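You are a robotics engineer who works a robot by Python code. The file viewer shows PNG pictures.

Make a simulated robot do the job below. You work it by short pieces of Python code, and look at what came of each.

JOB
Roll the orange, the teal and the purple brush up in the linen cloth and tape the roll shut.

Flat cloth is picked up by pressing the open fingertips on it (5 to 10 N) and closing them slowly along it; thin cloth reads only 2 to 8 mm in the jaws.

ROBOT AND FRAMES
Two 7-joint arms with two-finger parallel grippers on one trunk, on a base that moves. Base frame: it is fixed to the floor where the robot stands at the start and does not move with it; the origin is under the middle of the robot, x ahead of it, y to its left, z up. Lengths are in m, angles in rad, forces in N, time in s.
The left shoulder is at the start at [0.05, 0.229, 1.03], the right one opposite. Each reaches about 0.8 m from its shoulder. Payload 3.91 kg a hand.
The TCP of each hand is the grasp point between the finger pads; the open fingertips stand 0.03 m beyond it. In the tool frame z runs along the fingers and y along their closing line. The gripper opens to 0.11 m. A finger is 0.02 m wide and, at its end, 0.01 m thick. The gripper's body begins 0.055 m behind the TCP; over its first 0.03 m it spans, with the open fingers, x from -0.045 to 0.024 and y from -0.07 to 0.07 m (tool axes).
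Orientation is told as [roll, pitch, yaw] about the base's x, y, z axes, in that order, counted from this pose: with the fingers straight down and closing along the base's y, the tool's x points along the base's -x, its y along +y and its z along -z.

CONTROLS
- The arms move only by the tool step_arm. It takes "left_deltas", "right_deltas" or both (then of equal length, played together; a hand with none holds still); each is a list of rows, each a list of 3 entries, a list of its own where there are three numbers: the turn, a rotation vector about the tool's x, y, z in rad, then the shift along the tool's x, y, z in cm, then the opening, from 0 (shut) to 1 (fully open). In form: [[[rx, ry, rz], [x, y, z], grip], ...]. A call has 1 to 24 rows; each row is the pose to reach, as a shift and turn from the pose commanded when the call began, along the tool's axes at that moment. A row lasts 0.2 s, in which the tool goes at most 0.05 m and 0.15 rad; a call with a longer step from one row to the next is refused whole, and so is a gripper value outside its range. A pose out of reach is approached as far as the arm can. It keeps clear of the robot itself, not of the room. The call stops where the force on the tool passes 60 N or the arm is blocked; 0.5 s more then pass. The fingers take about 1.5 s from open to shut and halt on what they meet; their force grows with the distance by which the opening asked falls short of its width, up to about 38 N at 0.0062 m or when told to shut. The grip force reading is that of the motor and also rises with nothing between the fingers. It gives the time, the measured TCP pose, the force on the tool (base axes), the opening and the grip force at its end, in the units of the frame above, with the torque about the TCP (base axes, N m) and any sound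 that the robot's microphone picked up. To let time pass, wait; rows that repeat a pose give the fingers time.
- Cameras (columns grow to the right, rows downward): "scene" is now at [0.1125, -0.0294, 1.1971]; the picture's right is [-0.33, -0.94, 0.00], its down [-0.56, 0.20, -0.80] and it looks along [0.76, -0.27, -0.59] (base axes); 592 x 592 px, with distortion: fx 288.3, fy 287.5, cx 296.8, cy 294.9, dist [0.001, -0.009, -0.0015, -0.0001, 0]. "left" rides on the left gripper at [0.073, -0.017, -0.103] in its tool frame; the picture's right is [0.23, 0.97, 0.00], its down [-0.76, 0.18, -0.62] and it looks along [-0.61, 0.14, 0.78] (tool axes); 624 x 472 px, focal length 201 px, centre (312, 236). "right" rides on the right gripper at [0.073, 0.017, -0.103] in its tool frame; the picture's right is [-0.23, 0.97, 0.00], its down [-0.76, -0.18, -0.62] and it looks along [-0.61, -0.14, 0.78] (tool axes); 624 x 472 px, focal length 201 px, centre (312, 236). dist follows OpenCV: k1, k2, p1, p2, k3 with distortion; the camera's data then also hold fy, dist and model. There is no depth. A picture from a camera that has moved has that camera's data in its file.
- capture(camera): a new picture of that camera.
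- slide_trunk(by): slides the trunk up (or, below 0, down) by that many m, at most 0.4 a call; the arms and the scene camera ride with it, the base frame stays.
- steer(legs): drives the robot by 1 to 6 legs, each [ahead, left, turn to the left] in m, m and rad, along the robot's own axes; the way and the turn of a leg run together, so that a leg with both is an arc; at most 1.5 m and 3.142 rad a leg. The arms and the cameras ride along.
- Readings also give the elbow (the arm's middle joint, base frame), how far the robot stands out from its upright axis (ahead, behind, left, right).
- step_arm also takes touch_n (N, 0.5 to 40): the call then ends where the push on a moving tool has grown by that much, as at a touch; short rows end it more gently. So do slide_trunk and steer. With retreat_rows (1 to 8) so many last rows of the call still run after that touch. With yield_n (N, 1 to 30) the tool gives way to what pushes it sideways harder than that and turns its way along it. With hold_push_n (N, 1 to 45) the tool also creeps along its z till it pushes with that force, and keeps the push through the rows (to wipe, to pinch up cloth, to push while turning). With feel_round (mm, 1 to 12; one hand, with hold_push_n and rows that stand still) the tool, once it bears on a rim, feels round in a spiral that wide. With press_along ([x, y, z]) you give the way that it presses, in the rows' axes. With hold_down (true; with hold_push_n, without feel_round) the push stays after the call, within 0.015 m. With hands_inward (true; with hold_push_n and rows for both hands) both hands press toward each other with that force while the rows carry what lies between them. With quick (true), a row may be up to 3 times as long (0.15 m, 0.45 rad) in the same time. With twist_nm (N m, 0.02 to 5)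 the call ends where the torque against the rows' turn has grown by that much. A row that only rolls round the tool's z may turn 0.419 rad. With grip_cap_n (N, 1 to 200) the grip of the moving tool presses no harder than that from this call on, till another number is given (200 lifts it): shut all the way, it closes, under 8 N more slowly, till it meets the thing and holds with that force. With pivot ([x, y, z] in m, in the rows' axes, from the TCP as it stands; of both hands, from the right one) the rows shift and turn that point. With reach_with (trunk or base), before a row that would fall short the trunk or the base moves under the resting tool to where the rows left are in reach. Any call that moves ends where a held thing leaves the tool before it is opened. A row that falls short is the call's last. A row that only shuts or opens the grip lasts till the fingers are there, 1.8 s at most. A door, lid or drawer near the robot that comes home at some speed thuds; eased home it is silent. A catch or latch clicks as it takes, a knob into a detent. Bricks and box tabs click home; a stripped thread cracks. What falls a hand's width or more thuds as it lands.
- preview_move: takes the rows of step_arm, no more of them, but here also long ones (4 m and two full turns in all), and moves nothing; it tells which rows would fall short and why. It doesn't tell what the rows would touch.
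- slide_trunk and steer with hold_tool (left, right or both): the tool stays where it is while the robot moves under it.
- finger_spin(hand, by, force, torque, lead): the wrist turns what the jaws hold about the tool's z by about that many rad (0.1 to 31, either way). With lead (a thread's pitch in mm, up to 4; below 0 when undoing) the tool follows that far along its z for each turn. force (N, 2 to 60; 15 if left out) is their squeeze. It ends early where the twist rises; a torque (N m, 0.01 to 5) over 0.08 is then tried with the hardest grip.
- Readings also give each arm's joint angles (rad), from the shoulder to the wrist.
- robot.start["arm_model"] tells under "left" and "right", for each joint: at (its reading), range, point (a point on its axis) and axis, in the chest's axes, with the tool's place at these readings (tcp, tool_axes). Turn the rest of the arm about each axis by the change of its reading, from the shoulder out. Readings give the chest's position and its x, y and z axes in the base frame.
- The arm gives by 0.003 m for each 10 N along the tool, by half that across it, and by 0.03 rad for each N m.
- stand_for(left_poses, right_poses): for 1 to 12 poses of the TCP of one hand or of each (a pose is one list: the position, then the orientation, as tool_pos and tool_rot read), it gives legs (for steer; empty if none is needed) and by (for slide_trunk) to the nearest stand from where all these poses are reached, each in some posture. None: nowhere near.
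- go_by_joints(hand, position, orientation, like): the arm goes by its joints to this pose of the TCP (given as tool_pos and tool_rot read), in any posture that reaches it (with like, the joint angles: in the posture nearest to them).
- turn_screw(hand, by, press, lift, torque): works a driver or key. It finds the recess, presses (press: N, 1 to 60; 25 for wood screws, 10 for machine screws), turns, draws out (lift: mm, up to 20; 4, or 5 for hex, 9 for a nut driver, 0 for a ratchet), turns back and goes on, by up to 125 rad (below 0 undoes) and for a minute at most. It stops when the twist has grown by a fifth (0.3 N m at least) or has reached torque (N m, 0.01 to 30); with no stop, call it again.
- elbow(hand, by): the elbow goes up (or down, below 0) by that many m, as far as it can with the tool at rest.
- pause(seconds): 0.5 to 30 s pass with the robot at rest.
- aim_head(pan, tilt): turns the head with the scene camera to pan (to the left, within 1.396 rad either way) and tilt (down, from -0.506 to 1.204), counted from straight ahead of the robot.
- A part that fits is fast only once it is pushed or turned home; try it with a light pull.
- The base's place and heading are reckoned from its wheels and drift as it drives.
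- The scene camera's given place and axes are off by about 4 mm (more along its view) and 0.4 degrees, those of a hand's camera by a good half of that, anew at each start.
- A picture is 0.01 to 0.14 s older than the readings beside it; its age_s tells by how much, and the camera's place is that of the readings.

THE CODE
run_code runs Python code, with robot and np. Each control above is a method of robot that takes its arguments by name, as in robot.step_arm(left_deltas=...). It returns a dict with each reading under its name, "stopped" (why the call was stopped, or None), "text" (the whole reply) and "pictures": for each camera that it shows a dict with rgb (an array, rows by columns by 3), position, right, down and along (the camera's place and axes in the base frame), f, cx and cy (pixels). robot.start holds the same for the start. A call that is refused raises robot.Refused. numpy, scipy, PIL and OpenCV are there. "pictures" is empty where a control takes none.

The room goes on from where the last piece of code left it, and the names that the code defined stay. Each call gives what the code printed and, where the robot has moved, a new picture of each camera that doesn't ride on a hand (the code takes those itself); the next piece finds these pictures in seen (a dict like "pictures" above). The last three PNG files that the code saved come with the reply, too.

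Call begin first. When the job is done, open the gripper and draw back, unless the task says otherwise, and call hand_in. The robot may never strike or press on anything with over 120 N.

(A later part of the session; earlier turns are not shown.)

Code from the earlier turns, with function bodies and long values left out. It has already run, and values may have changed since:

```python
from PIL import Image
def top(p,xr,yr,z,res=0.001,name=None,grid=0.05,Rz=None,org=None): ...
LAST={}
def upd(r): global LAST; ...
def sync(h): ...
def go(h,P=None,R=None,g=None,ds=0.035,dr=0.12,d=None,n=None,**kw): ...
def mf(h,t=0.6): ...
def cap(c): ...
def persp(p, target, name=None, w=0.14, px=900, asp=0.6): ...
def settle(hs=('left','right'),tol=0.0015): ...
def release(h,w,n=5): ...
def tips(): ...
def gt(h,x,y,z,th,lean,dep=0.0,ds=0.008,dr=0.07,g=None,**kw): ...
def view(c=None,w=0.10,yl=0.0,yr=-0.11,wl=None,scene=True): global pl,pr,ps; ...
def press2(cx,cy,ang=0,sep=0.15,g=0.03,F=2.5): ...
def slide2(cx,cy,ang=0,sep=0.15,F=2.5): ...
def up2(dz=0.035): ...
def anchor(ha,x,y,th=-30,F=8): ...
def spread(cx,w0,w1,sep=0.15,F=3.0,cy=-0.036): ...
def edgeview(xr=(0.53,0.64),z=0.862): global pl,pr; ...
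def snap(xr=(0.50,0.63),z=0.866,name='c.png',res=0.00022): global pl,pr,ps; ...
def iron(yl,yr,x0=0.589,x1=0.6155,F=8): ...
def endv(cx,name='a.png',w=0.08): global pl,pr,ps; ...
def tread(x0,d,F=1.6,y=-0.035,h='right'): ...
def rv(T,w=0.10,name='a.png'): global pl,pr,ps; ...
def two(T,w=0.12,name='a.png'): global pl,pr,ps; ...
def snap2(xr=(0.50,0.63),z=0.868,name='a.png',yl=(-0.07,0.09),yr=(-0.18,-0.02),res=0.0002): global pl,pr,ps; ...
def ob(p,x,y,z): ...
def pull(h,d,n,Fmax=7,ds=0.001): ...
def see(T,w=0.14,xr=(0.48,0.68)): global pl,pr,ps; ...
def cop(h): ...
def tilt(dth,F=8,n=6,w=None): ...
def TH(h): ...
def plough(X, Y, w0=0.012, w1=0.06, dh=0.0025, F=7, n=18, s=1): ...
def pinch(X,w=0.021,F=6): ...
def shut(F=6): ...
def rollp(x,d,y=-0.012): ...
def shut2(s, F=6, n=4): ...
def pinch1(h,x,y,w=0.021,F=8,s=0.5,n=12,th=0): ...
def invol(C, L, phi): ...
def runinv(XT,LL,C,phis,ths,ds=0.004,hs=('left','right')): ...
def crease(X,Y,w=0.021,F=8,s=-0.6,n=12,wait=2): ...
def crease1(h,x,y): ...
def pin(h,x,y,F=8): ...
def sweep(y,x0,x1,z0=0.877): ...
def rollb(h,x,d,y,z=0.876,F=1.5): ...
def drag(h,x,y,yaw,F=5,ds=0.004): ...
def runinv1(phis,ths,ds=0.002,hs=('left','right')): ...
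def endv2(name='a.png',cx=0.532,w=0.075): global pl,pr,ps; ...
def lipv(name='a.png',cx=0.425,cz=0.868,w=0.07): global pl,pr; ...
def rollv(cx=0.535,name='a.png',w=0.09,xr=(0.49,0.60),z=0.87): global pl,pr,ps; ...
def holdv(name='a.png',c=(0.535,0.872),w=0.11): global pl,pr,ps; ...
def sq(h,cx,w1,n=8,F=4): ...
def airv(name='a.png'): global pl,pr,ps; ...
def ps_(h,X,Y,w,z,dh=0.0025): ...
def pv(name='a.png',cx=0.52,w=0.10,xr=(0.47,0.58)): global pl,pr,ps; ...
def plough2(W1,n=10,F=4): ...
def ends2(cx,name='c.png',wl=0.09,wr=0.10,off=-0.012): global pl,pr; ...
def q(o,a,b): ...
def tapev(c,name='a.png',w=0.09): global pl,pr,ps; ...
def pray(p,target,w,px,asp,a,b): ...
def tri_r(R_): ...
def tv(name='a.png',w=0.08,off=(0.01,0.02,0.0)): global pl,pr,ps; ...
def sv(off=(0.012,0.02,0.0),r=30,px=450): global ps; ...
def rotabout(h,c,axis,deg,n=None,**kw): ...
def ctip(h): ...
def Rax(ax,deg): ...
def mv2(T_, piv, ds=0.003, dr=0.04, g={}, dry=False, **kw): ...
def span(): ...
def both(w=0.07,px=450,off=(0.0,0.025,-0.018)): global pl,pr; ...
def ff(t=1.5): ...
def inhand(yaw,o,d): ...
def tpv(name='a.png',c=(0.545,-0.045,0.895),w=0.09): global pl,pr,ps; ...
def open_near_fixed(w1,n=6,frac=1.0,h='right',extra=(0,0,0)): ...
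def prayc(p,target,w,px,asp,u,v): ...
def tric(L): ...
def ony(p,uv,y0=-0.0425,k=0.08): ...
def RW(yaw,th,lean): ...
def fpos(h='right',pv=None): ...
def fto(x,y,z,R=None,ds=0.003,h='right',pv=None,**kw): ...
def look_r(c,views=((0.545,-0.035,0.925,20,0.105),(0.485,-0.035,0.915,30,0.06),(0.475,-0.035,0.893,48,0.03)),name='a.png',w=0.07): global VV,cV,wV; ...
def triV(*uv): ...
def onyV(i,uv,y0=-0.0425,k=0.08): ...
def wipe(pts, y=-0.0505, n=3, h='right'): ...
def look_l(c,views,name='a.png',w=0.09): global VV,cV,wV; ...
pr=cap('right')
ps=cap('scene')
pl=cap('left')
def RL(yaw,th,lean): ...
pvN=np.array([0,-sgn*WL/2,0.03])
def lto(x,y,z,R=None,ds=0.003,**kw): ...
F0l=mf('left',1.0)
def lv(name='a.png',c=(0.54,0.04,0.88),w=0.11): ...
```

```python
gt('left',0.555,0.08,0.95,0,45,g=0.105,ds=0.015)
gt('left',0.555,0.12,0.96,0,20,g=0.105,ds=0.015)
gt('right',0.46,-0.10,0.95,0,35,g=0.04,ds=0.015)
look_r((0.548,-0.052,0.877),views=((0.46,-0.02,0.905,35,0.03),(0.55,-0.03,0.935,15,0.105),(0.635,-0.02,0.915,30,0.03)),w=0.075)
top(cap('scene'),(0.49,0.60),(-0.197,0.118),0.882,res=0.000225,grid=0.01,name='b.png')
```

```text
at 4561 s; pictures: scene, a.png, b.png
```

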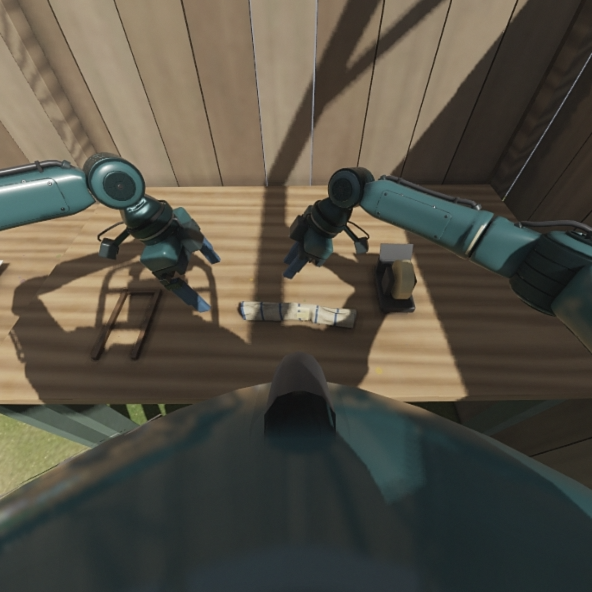

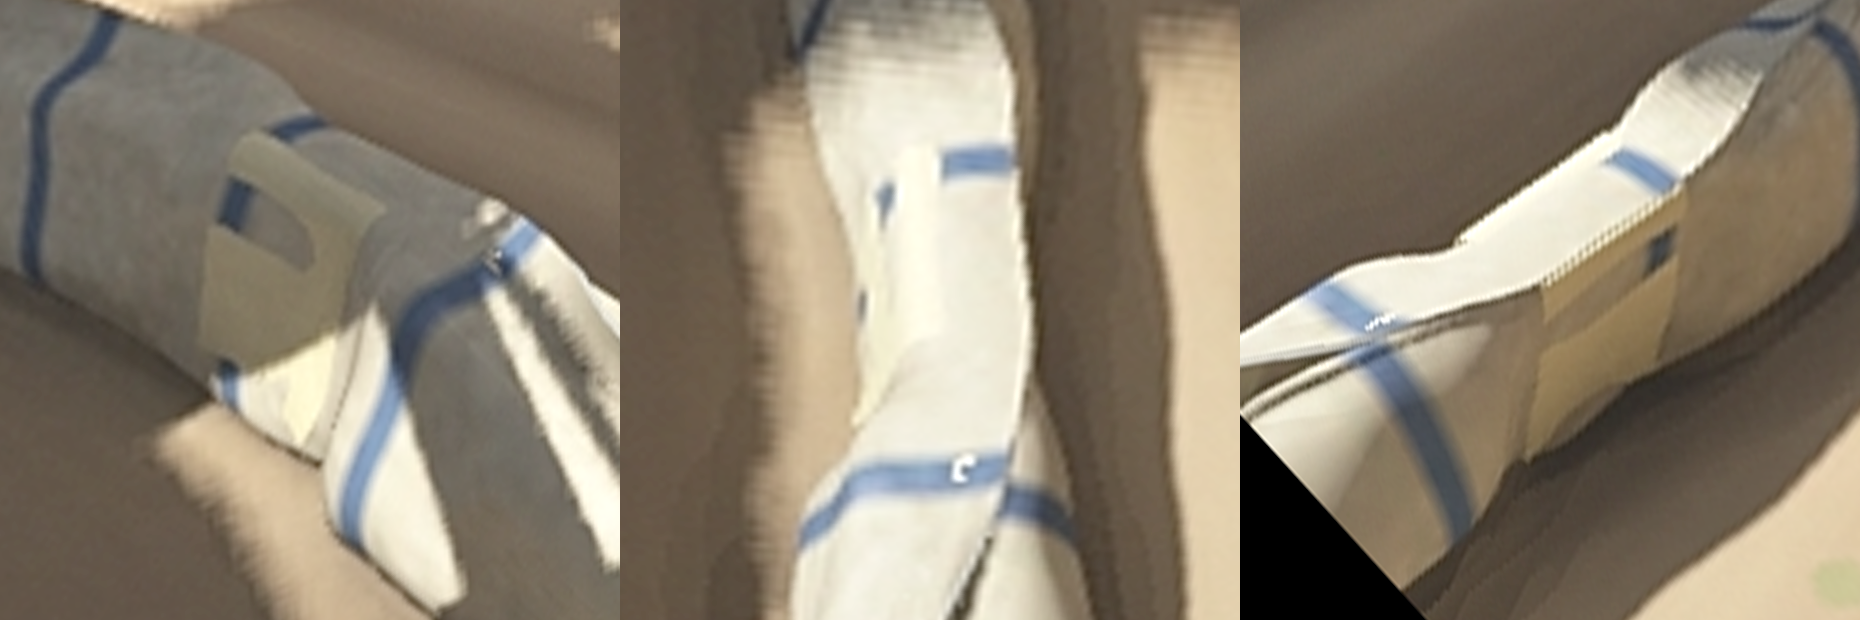

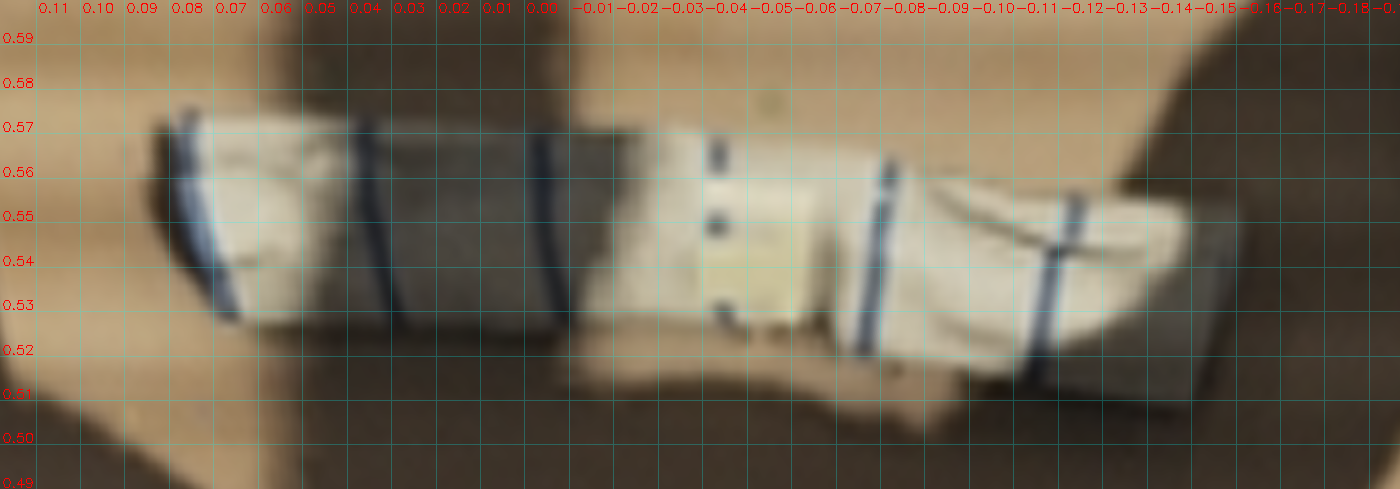

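```python
print('seamL',triV((325,120),(1015,158),(1680,183)))
print('nearTopL',triV((250,135),(905,148),(1620,128)))
print('nearTopR',triV((383,210),(940,330),(1458,243)))
print('stripe near mid',triV((233,205),(885,203),None))
print('stripe near low',triV((228,385),(862,305),None))
print('stripe2 lip',triV((535,228),(1008,460),(1400,330)))
for q in [(1660,248),(1660,358),(1528,460),(1543,283),(1460,535)]:
    o,d=prayc(VV[2],cV,wV,620,1.0,q[0]%620,q[1]);print(q,[(o+(y-o[1])/d[1]*d).round(4).tolist() for y in ([-0.043] if q[0]>1600 else [-0.067] if q[0]>1500 else [-0.083])])
```

```text
seamL (array([ 0.5592, -0.0434,  0.8958]), [0.0003, 0.0004, 0.0007])
nearTopL (array([ 0.5482, -0.0406,  0.8967]), [0.0009, 0.0013, 0.0013])
nearTopR (array([ 0.5464, -0.0649,  0.8969]), [0.0002, 0.001, 0.0008])
stripe near mid (array([ 0.544 , -0.0434,  0.8896]), [0.0002, 0.0002])
stripe near low (array([ 0.5404, -0.0448,  0.8661]), [0.0002, 0.0002])
stripe2 lip (array([ 0.5512, -0.0808,  0.8992]), [0.0003, 0.0002, 0.0001])
(1660, 248) [[0.5574, -0.043, 0.8856]]
(1660, 358) [[0.5586, -0.043, 0.8675]]
(1528, 460) [[0.5559, -0.067, 0.869]]
(1543, 283) [[0.5582, -0.067, 0.8989]]
(1460, 535) [[0.559, -0.083, 0.8747]]
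at 4561 s; pictures: none, as the robot has not moved
```

```python
gt('left',0.565,0.06,0.945,0,45,g=0.105,ds=0.015)
gt('left',0.575,0.055,0.935,0,65,g=0.105,ds=0.012)
WR=0.09;pvRN=np.array([0,WR/2,0.03])
def rto(x,y,z,R=None,ds=0.003,**kw): return fto(x,y,z,R,ds=ds,h='right',pv=pvRN,**kw)
go('right',d=[-0.02,-0.02,0.035],ds=0.012)
rto(0.532,-0.053,0.935,RW(-4,0,2),ds=0.012,dr=0.08,g={'right':WR/0.11});settle();sync('right')
rto(0.532,-0.053,0.888,ds=0.006);settle();print(fpos('right',pvRN));F0r=mf('right',1.0)
def tv(name,cx=0.555):
    global pl,pr,ps
    pl=cap('left');pr=cap('right');ps=cap('scene')
    Image.fromarray(np.hstack([persp(pl,[cx,0.07,0.878],w=0.08,px=620,asp=1),persp(pr,[cx,-0.06,0.88],w=0.10,px=620,asp=1),persp(pr,[cx-0.012,-0.135,0.875],w=0.09,px=620,asp=1)])).save(name)
rto(0.545,-0.053,0.888,ds=0.002)
rto(0.553,-0.053,0.8895,ds=0.0015);print(fpos('right',pvRN),mf('right')-F0r)
tv('a.png')
rto(0.561,-0.053,0.890,ds=0.0015);print(fpos('right',pvRN),mf('right')-F0r)
tv('b.png')
```

```text
[ 0.5317 -0.0533  0.8869]
[ 0.5524 -0.0537  0.8879] [-0.09 -0.25  0.14]
[ 0.5601 -0.0534  0.888 ] [0.02 0.55 0.09]
at 4577 s; pictures: scene, a.png, b.png
```

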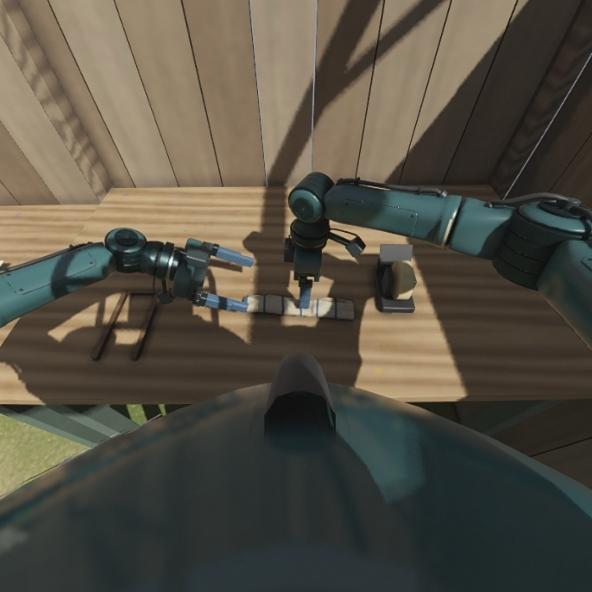

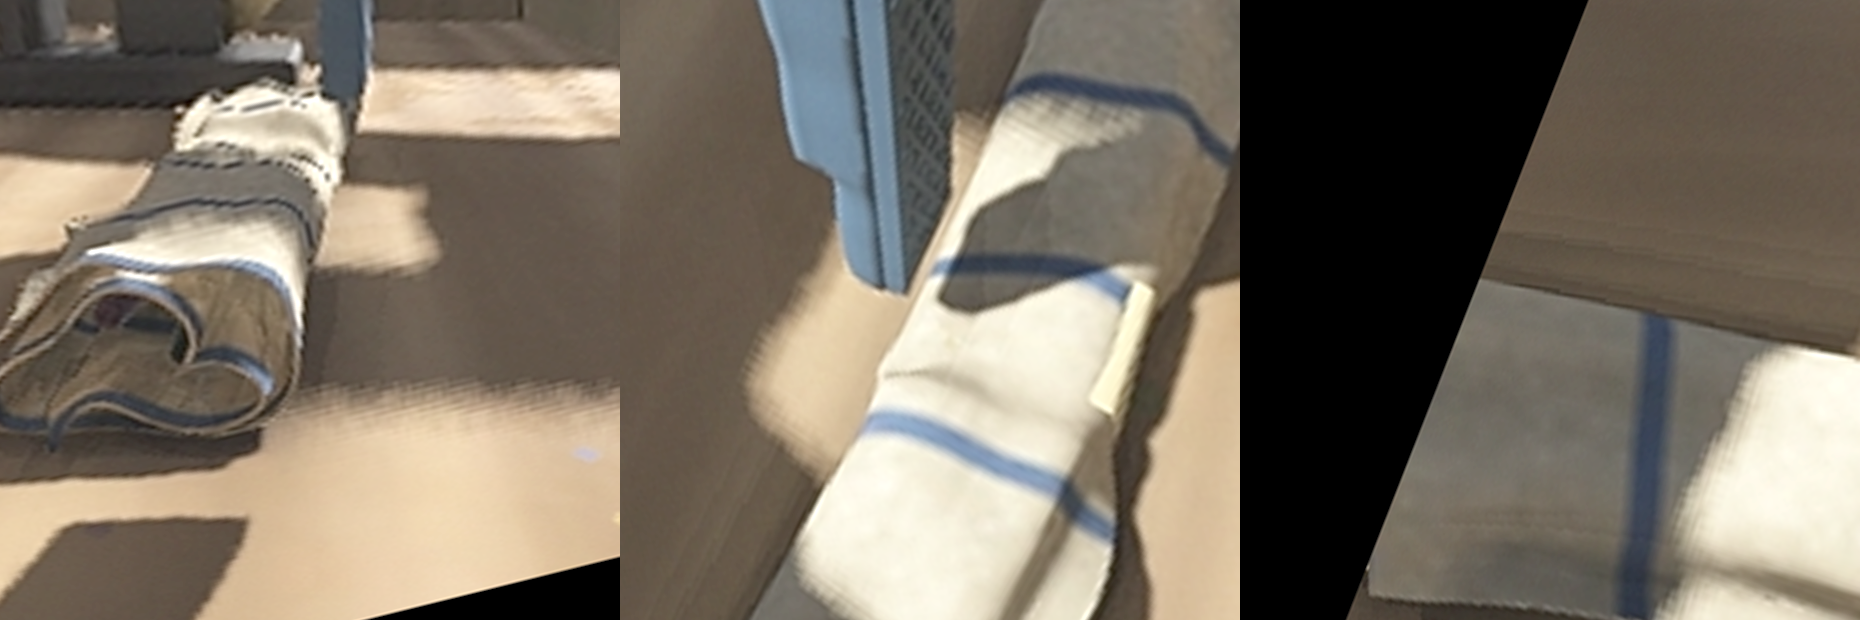

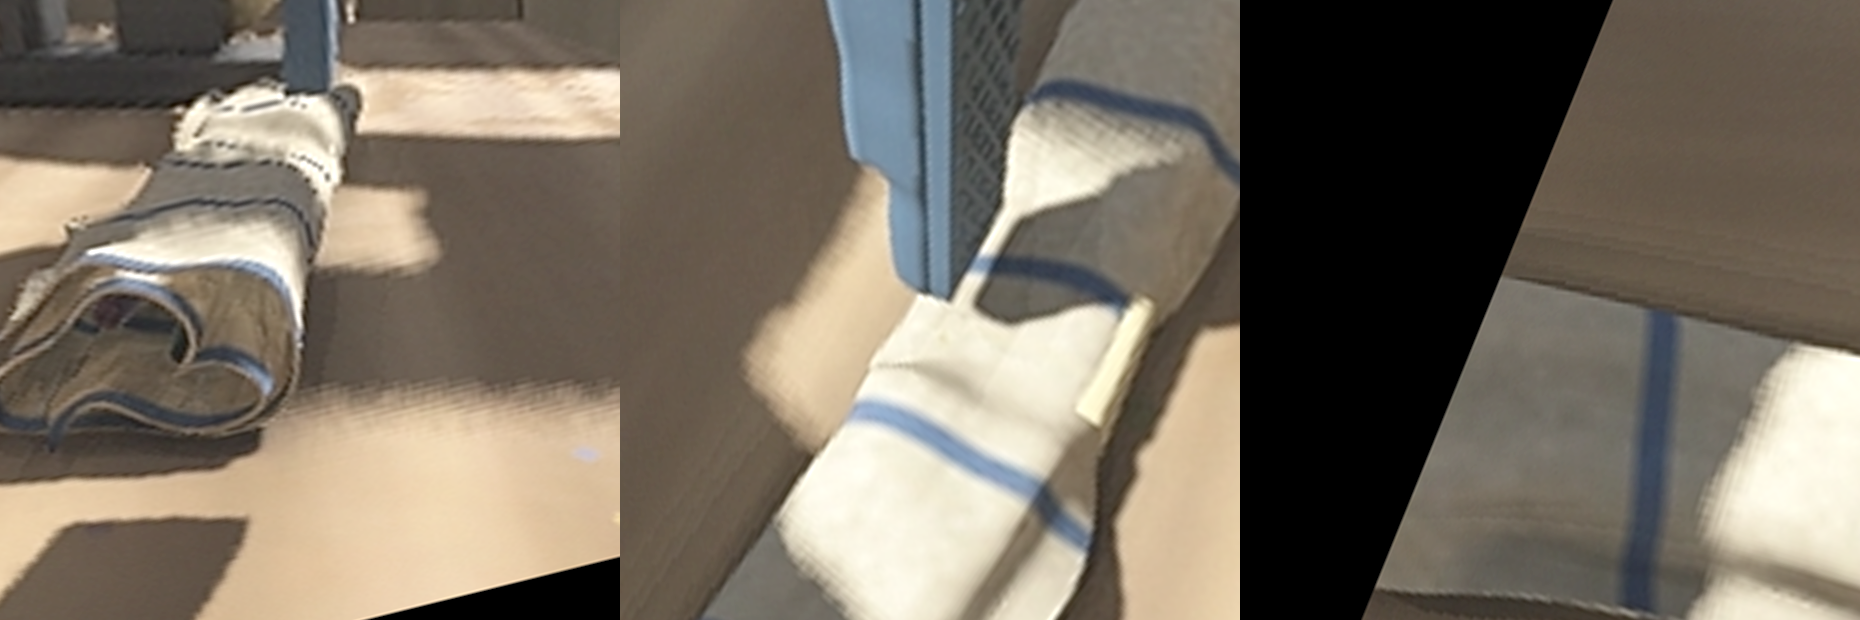

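```python
rto(0.558,-0.053,0.93,ds=0.008)
gt('left',0.575,0.08,0.95,0,45,g=0.105,ds=0.015)
gt('left',0.555,0.12,0.96,0,20,g=0.105,ds=0.015)
look_r((0.573,-0.052,0.872),views=((0.49,-0.02,0.905,35,0.03),(0.58,-0.03,0.93,15,0.105),(0.665,-0.01,0.90,33,0.03)),w=0.075)
top(cap('scene'),(0.51,0.62),(-0.197,0.118),0.878,res=0.000225,grid=0.01,name='b.png')
```

```text
at 4595 s; pictures: scene, a.png, b.png
```

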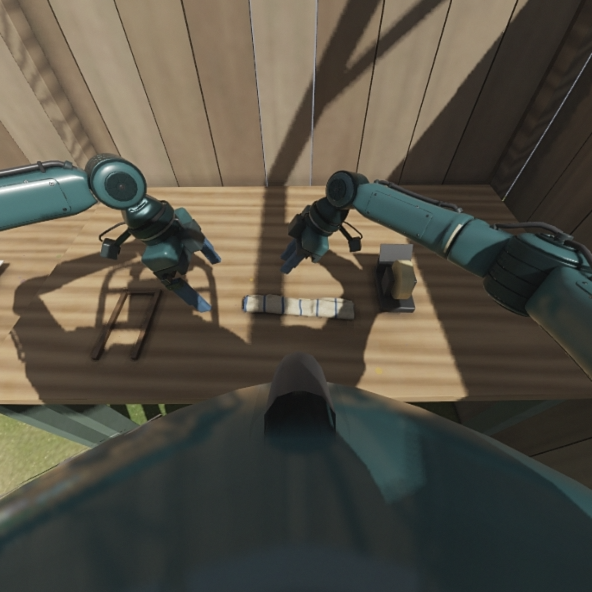

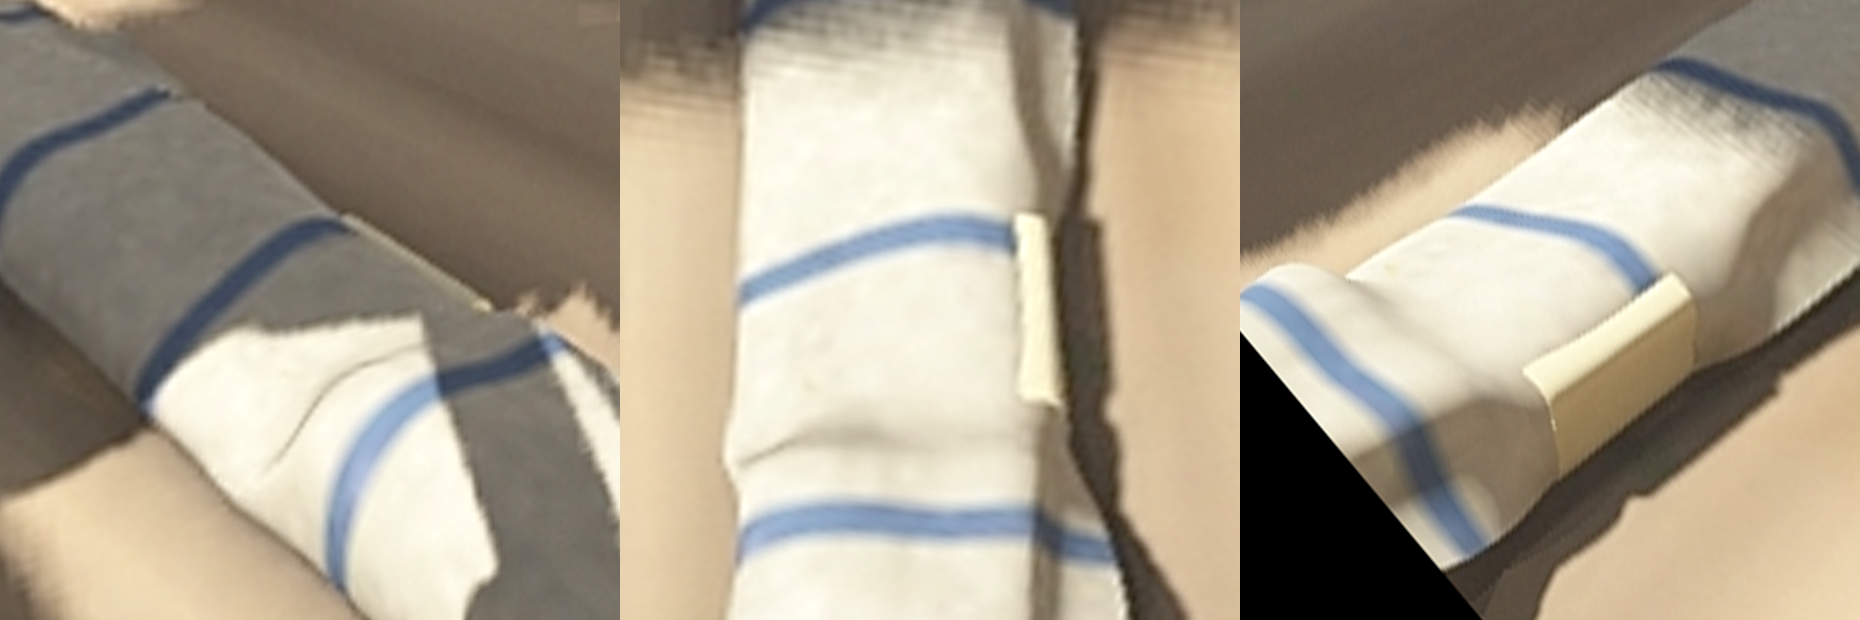

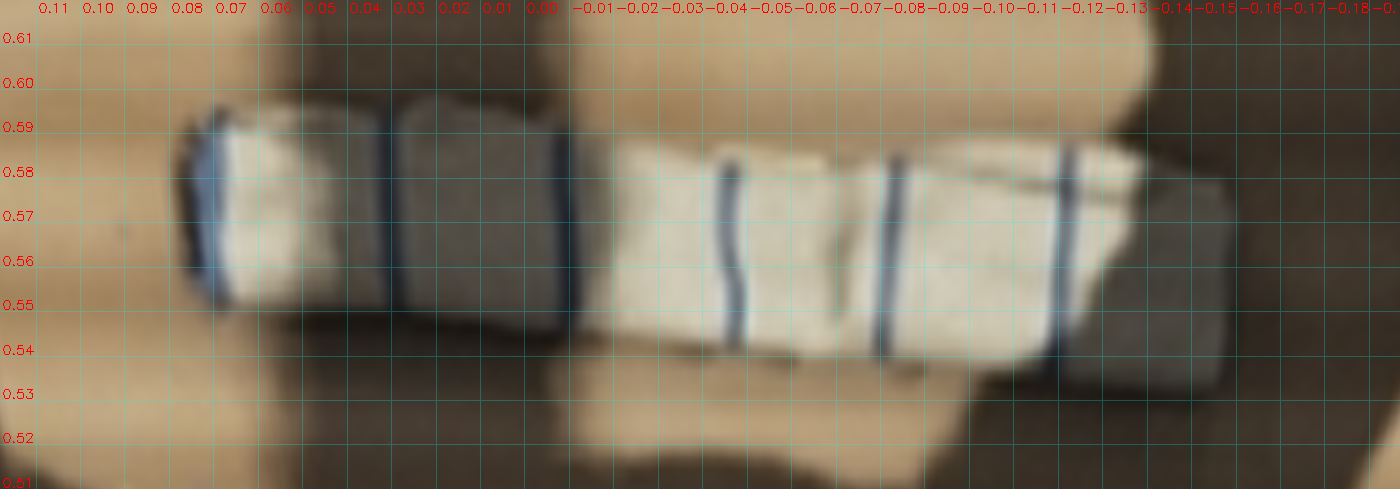

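```python
go('right',d=[-0.02,-0.01,0.05],ds=0.012)
gt('right',0.50,-0.10,0.96,0,30,g=0.105,ds=0.015)
gt('left',0.585,0.06,0.945,0,45,g=0.105,ds=0.015)
gt('left',0.588,0.035,0.925,0,72,g=0.105,ds=0.012)
gt('right',0.475,-0.185,0.935,0,55,g=0.105,ds=0.012);settle()
pl=cap('left');pr=cap('right');print(pl['position'],pr['position'])
a=persp(pl,[0.572,0.075,0.873],w=0.075,px=900,asp=0.6)
b=persp(pr,[0.556,-0.155,0.873],w=0.085,px=900,asp=0.6)
Image.fromarray(np.hstack([a,b])).save('a.png')
Image.fromarray(np.hstack([persp(pl,[0.568,0.0,0.873],w=0.13,px=900,asp=0.6),persp(pr,[0.56,-0.08,0.873],w=0.2,px=900,asp=0.6)])).save('b.png')
```

```text
[0.56780353 0.18213241 0.89820062] [ 0.45927142 -0.33632345  0.95291044]
at 4606 s; pictures: scene, a.png, b.png
```

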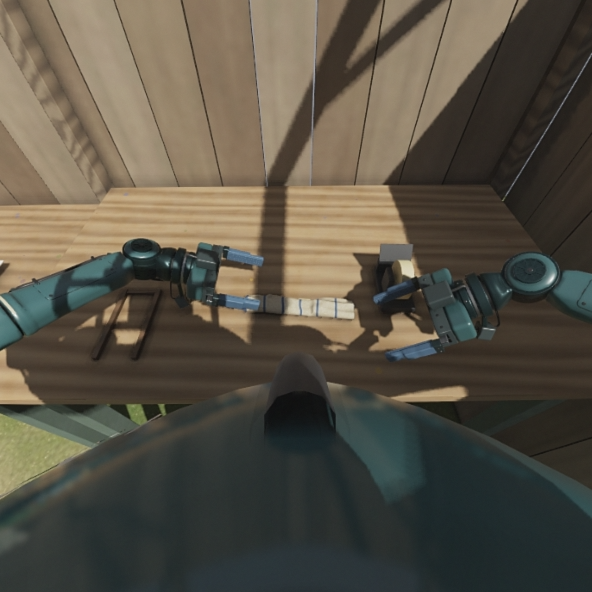

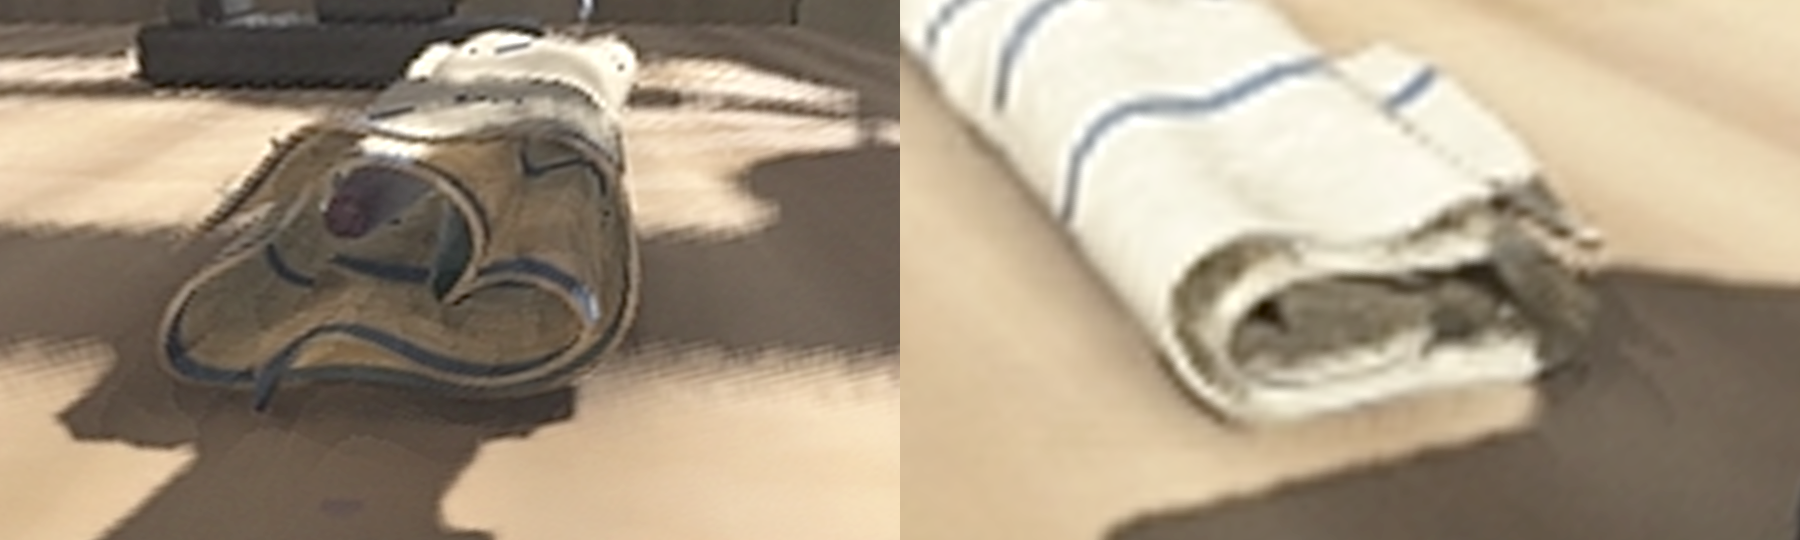

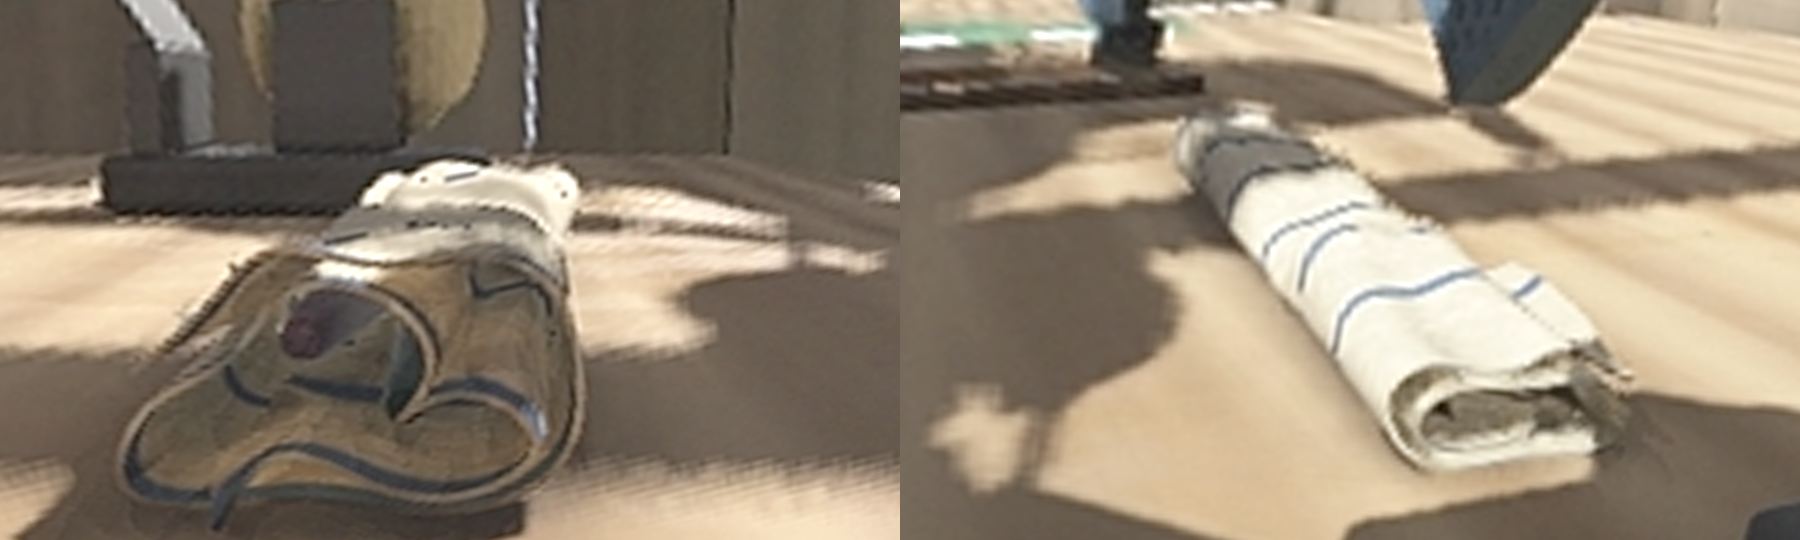

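```python
ims=[]
for x,z,ln in [(0.605,0.925,72),(0.598,0.925,62),(0.575,0.925,68)]:
    gt('left',x,0.02,z,0,ln,g=0.105,ds=0.012);settle();p=cap('left')
    im=persp(p,[0.57,0.06,0.874],w=0.05,px=620,asp=0.75).astype(float)
    ims.append(np.clip(255*(im/200)**0.9,0,255).astype(np.uint8))
Image.fromarray(np.hstack(ims)).save('a.png')
gt('left',0.60,0.03,0.95,0,45,g=0.05,ds=0.012)
gt('left',0.66,-0.03,0.92,0,30,g=0.03,ds=0.012);settle();p1=cap('left')
gt('left',0.66,-0.11,0.92,0,25,g=0.03,ds=0.012);settle();p2=cap('left')
Image.fromarray(np.vstack([persp(p1,[0.58,0.02,0.87],w=0.16,px=1200,asp=0.45),persp(p2,[0.575,-0.07,0.87],w=0.18,px=1200,asp=0.45)])).save('b.png')
```

```text
at 4618 s; pictures: scene, a.png, b.png
```

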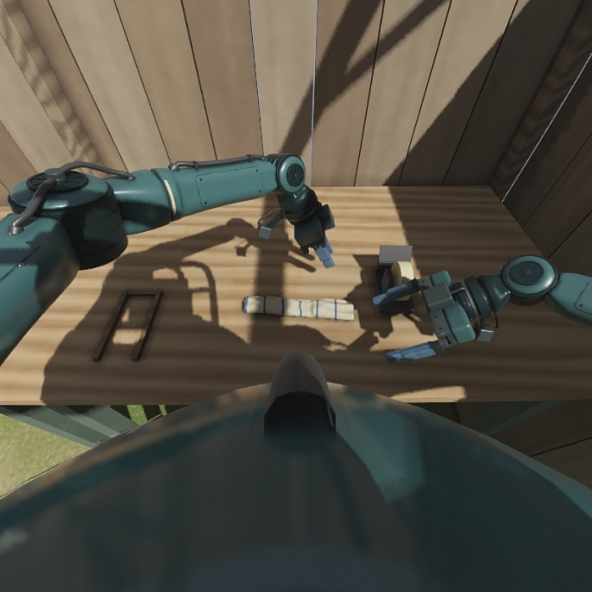

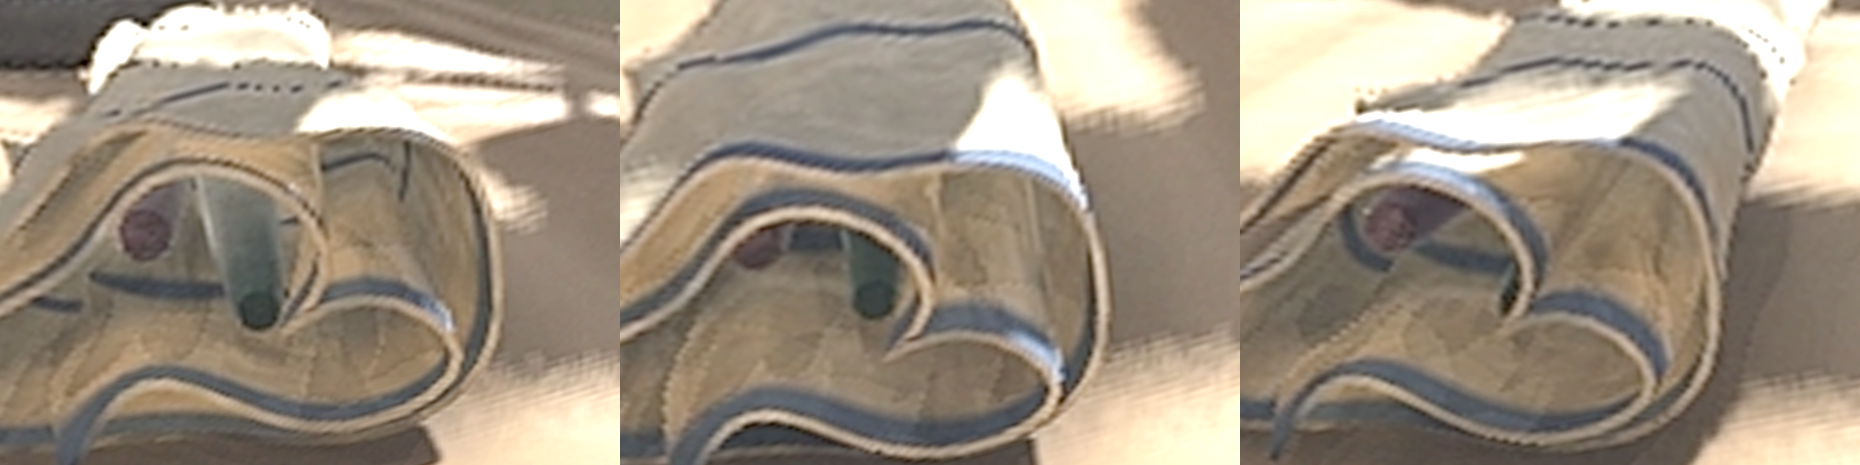

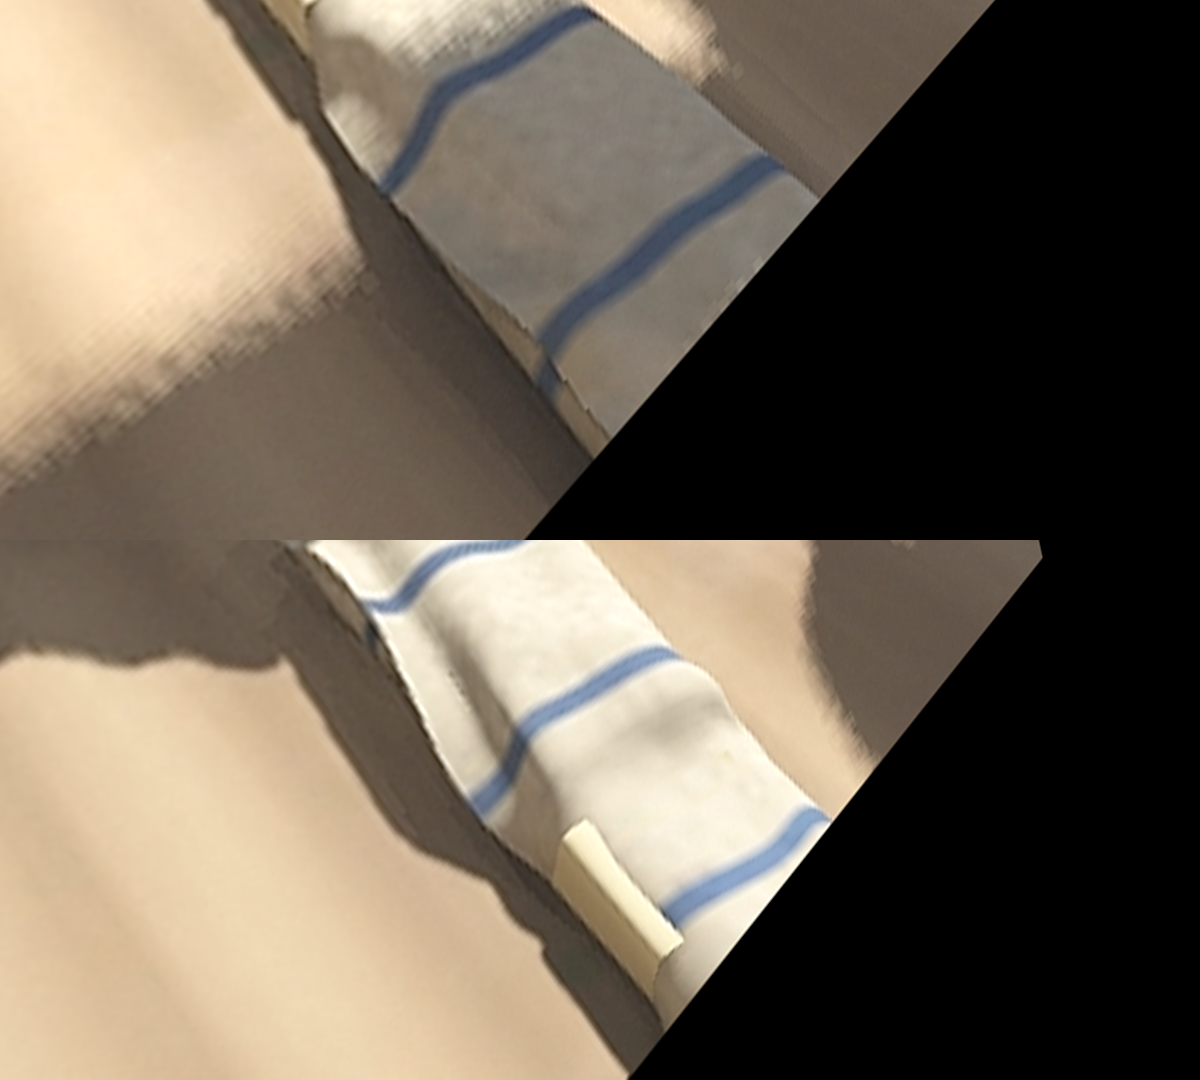

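```python
gt('left',0.63,0.0,0.95,0,40,g=0.105,ds=0.015)
ims=[]
for x,z,ln in [(0.612,0.925,74),(0.622,0.925,74),(0.635,0.925,72)]:
    gt('left',x,0.02,z,0,ln,g=0.105,ds=0.012);settle();p=cap('left')
    im=persp(p,[0.566,0.06,0.876],w=0.04,px=620,asp=0.75).astype(float)
    ims.append(np.clip(255*(im/200)**0.9,0,255).astype(np.uint8))
Image.fromarray(np.hstack(ims)).save('a.png');print(p['position'])
```

```text
[0.61560647 0.16653113 0.8977988 ]
at 4625 s; pictures: scene, a.png
```

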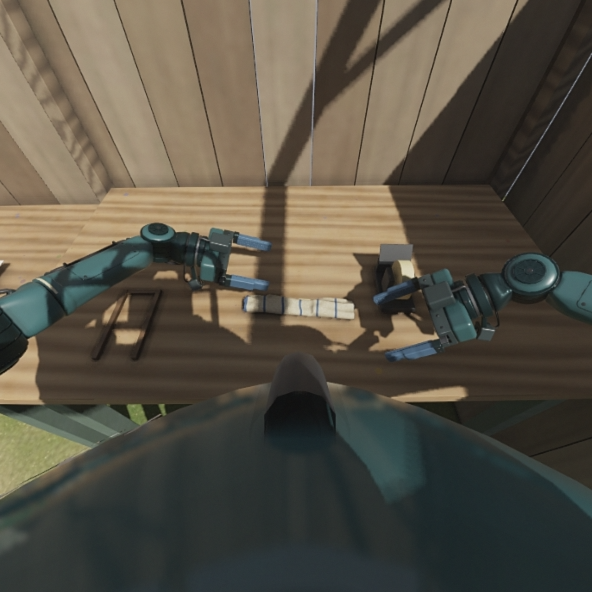

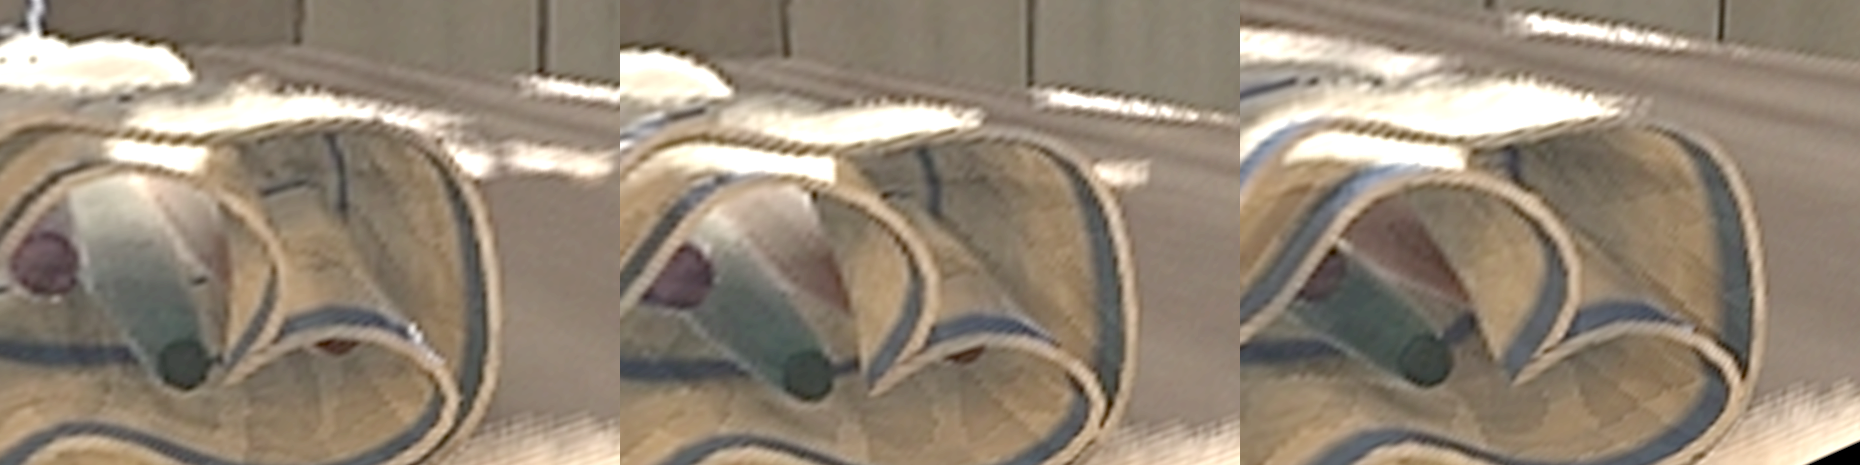

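```python
gt('left',0.60,0.06,0.98,0,40,g=0.11,ds=0.015)
gt('left',0.48,0.20,1.04,0,10,g=0.11,ds=0.02)
go('right',d=[-0.01,0,0.06],ds=0.015)
gt('right',0.45,-0.22,1.04,0,10,g=0.11,ds=0.02)
ps0=cap('scene');upd(robot.pause(seconds=10));ps=cap('scene')
print(tips(),LAST['left_opening'],LAST['right_opening'])
Image.fromarray(np.vstack([top(p,(0.51,0.62),(-0.197,0.118),0.876,res=0.000225,grid=0.01) for p in (ps0,ps)])).save('a.png')
```

```text
{'left': array([0.4791, 0.2003, 1.0389]), 'right': array([ 0.4501, -0.2199,  1.0384])} 0.1102 0.11
at 4644 s; pictures: scene, a.png
```

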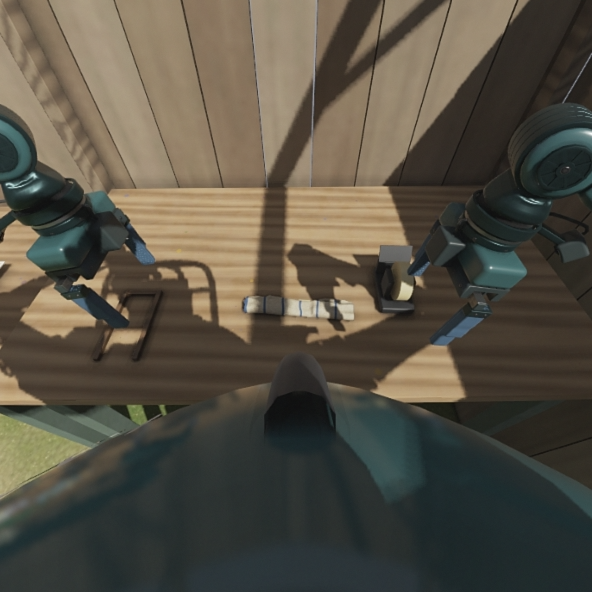

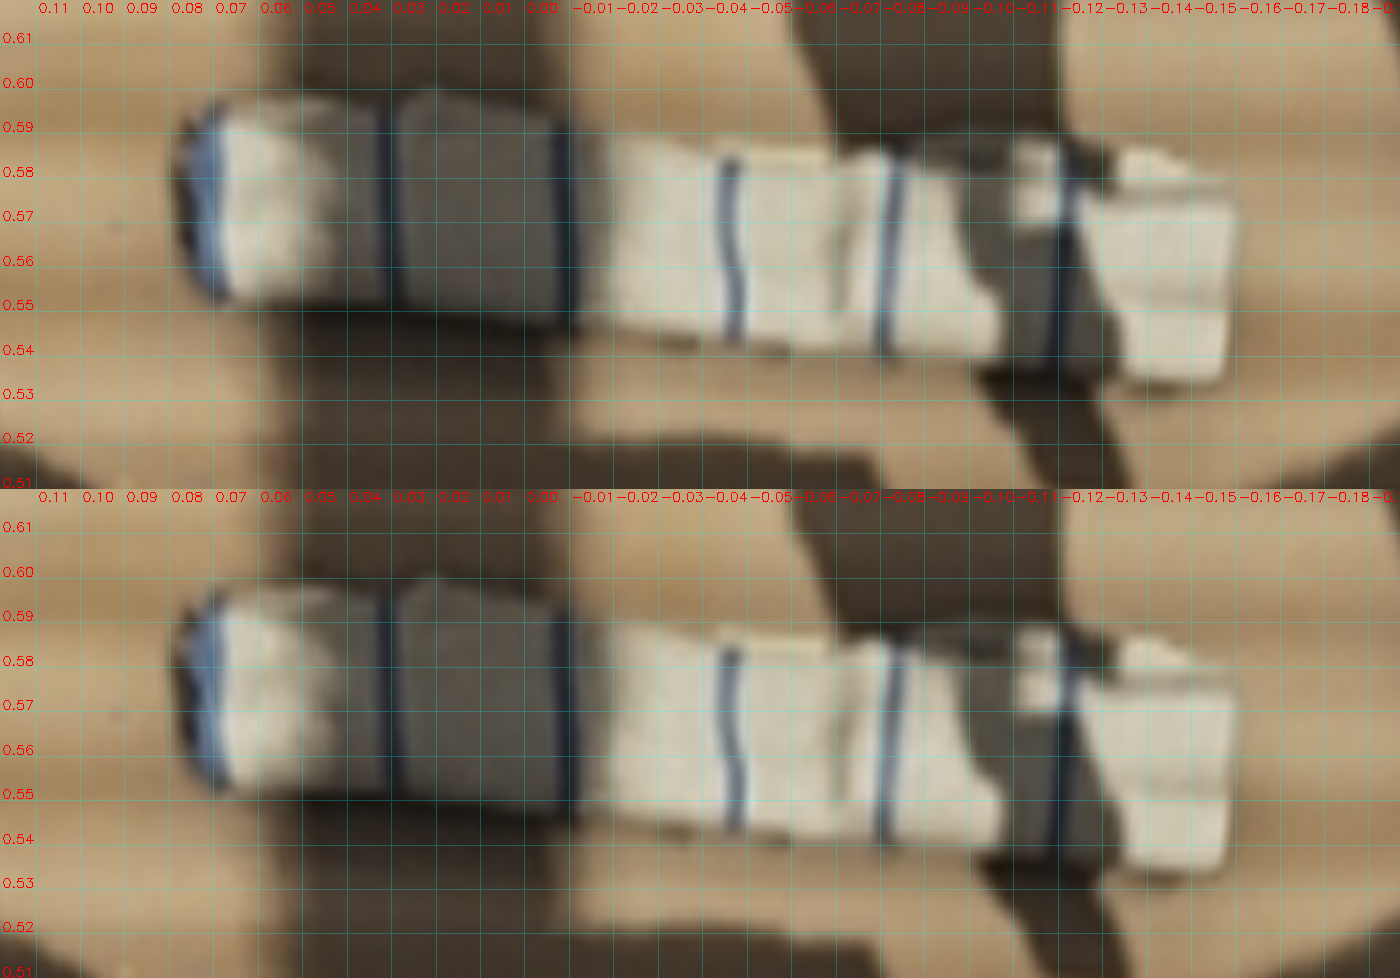

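Request:
hand_in()

```text
Handed in.
```

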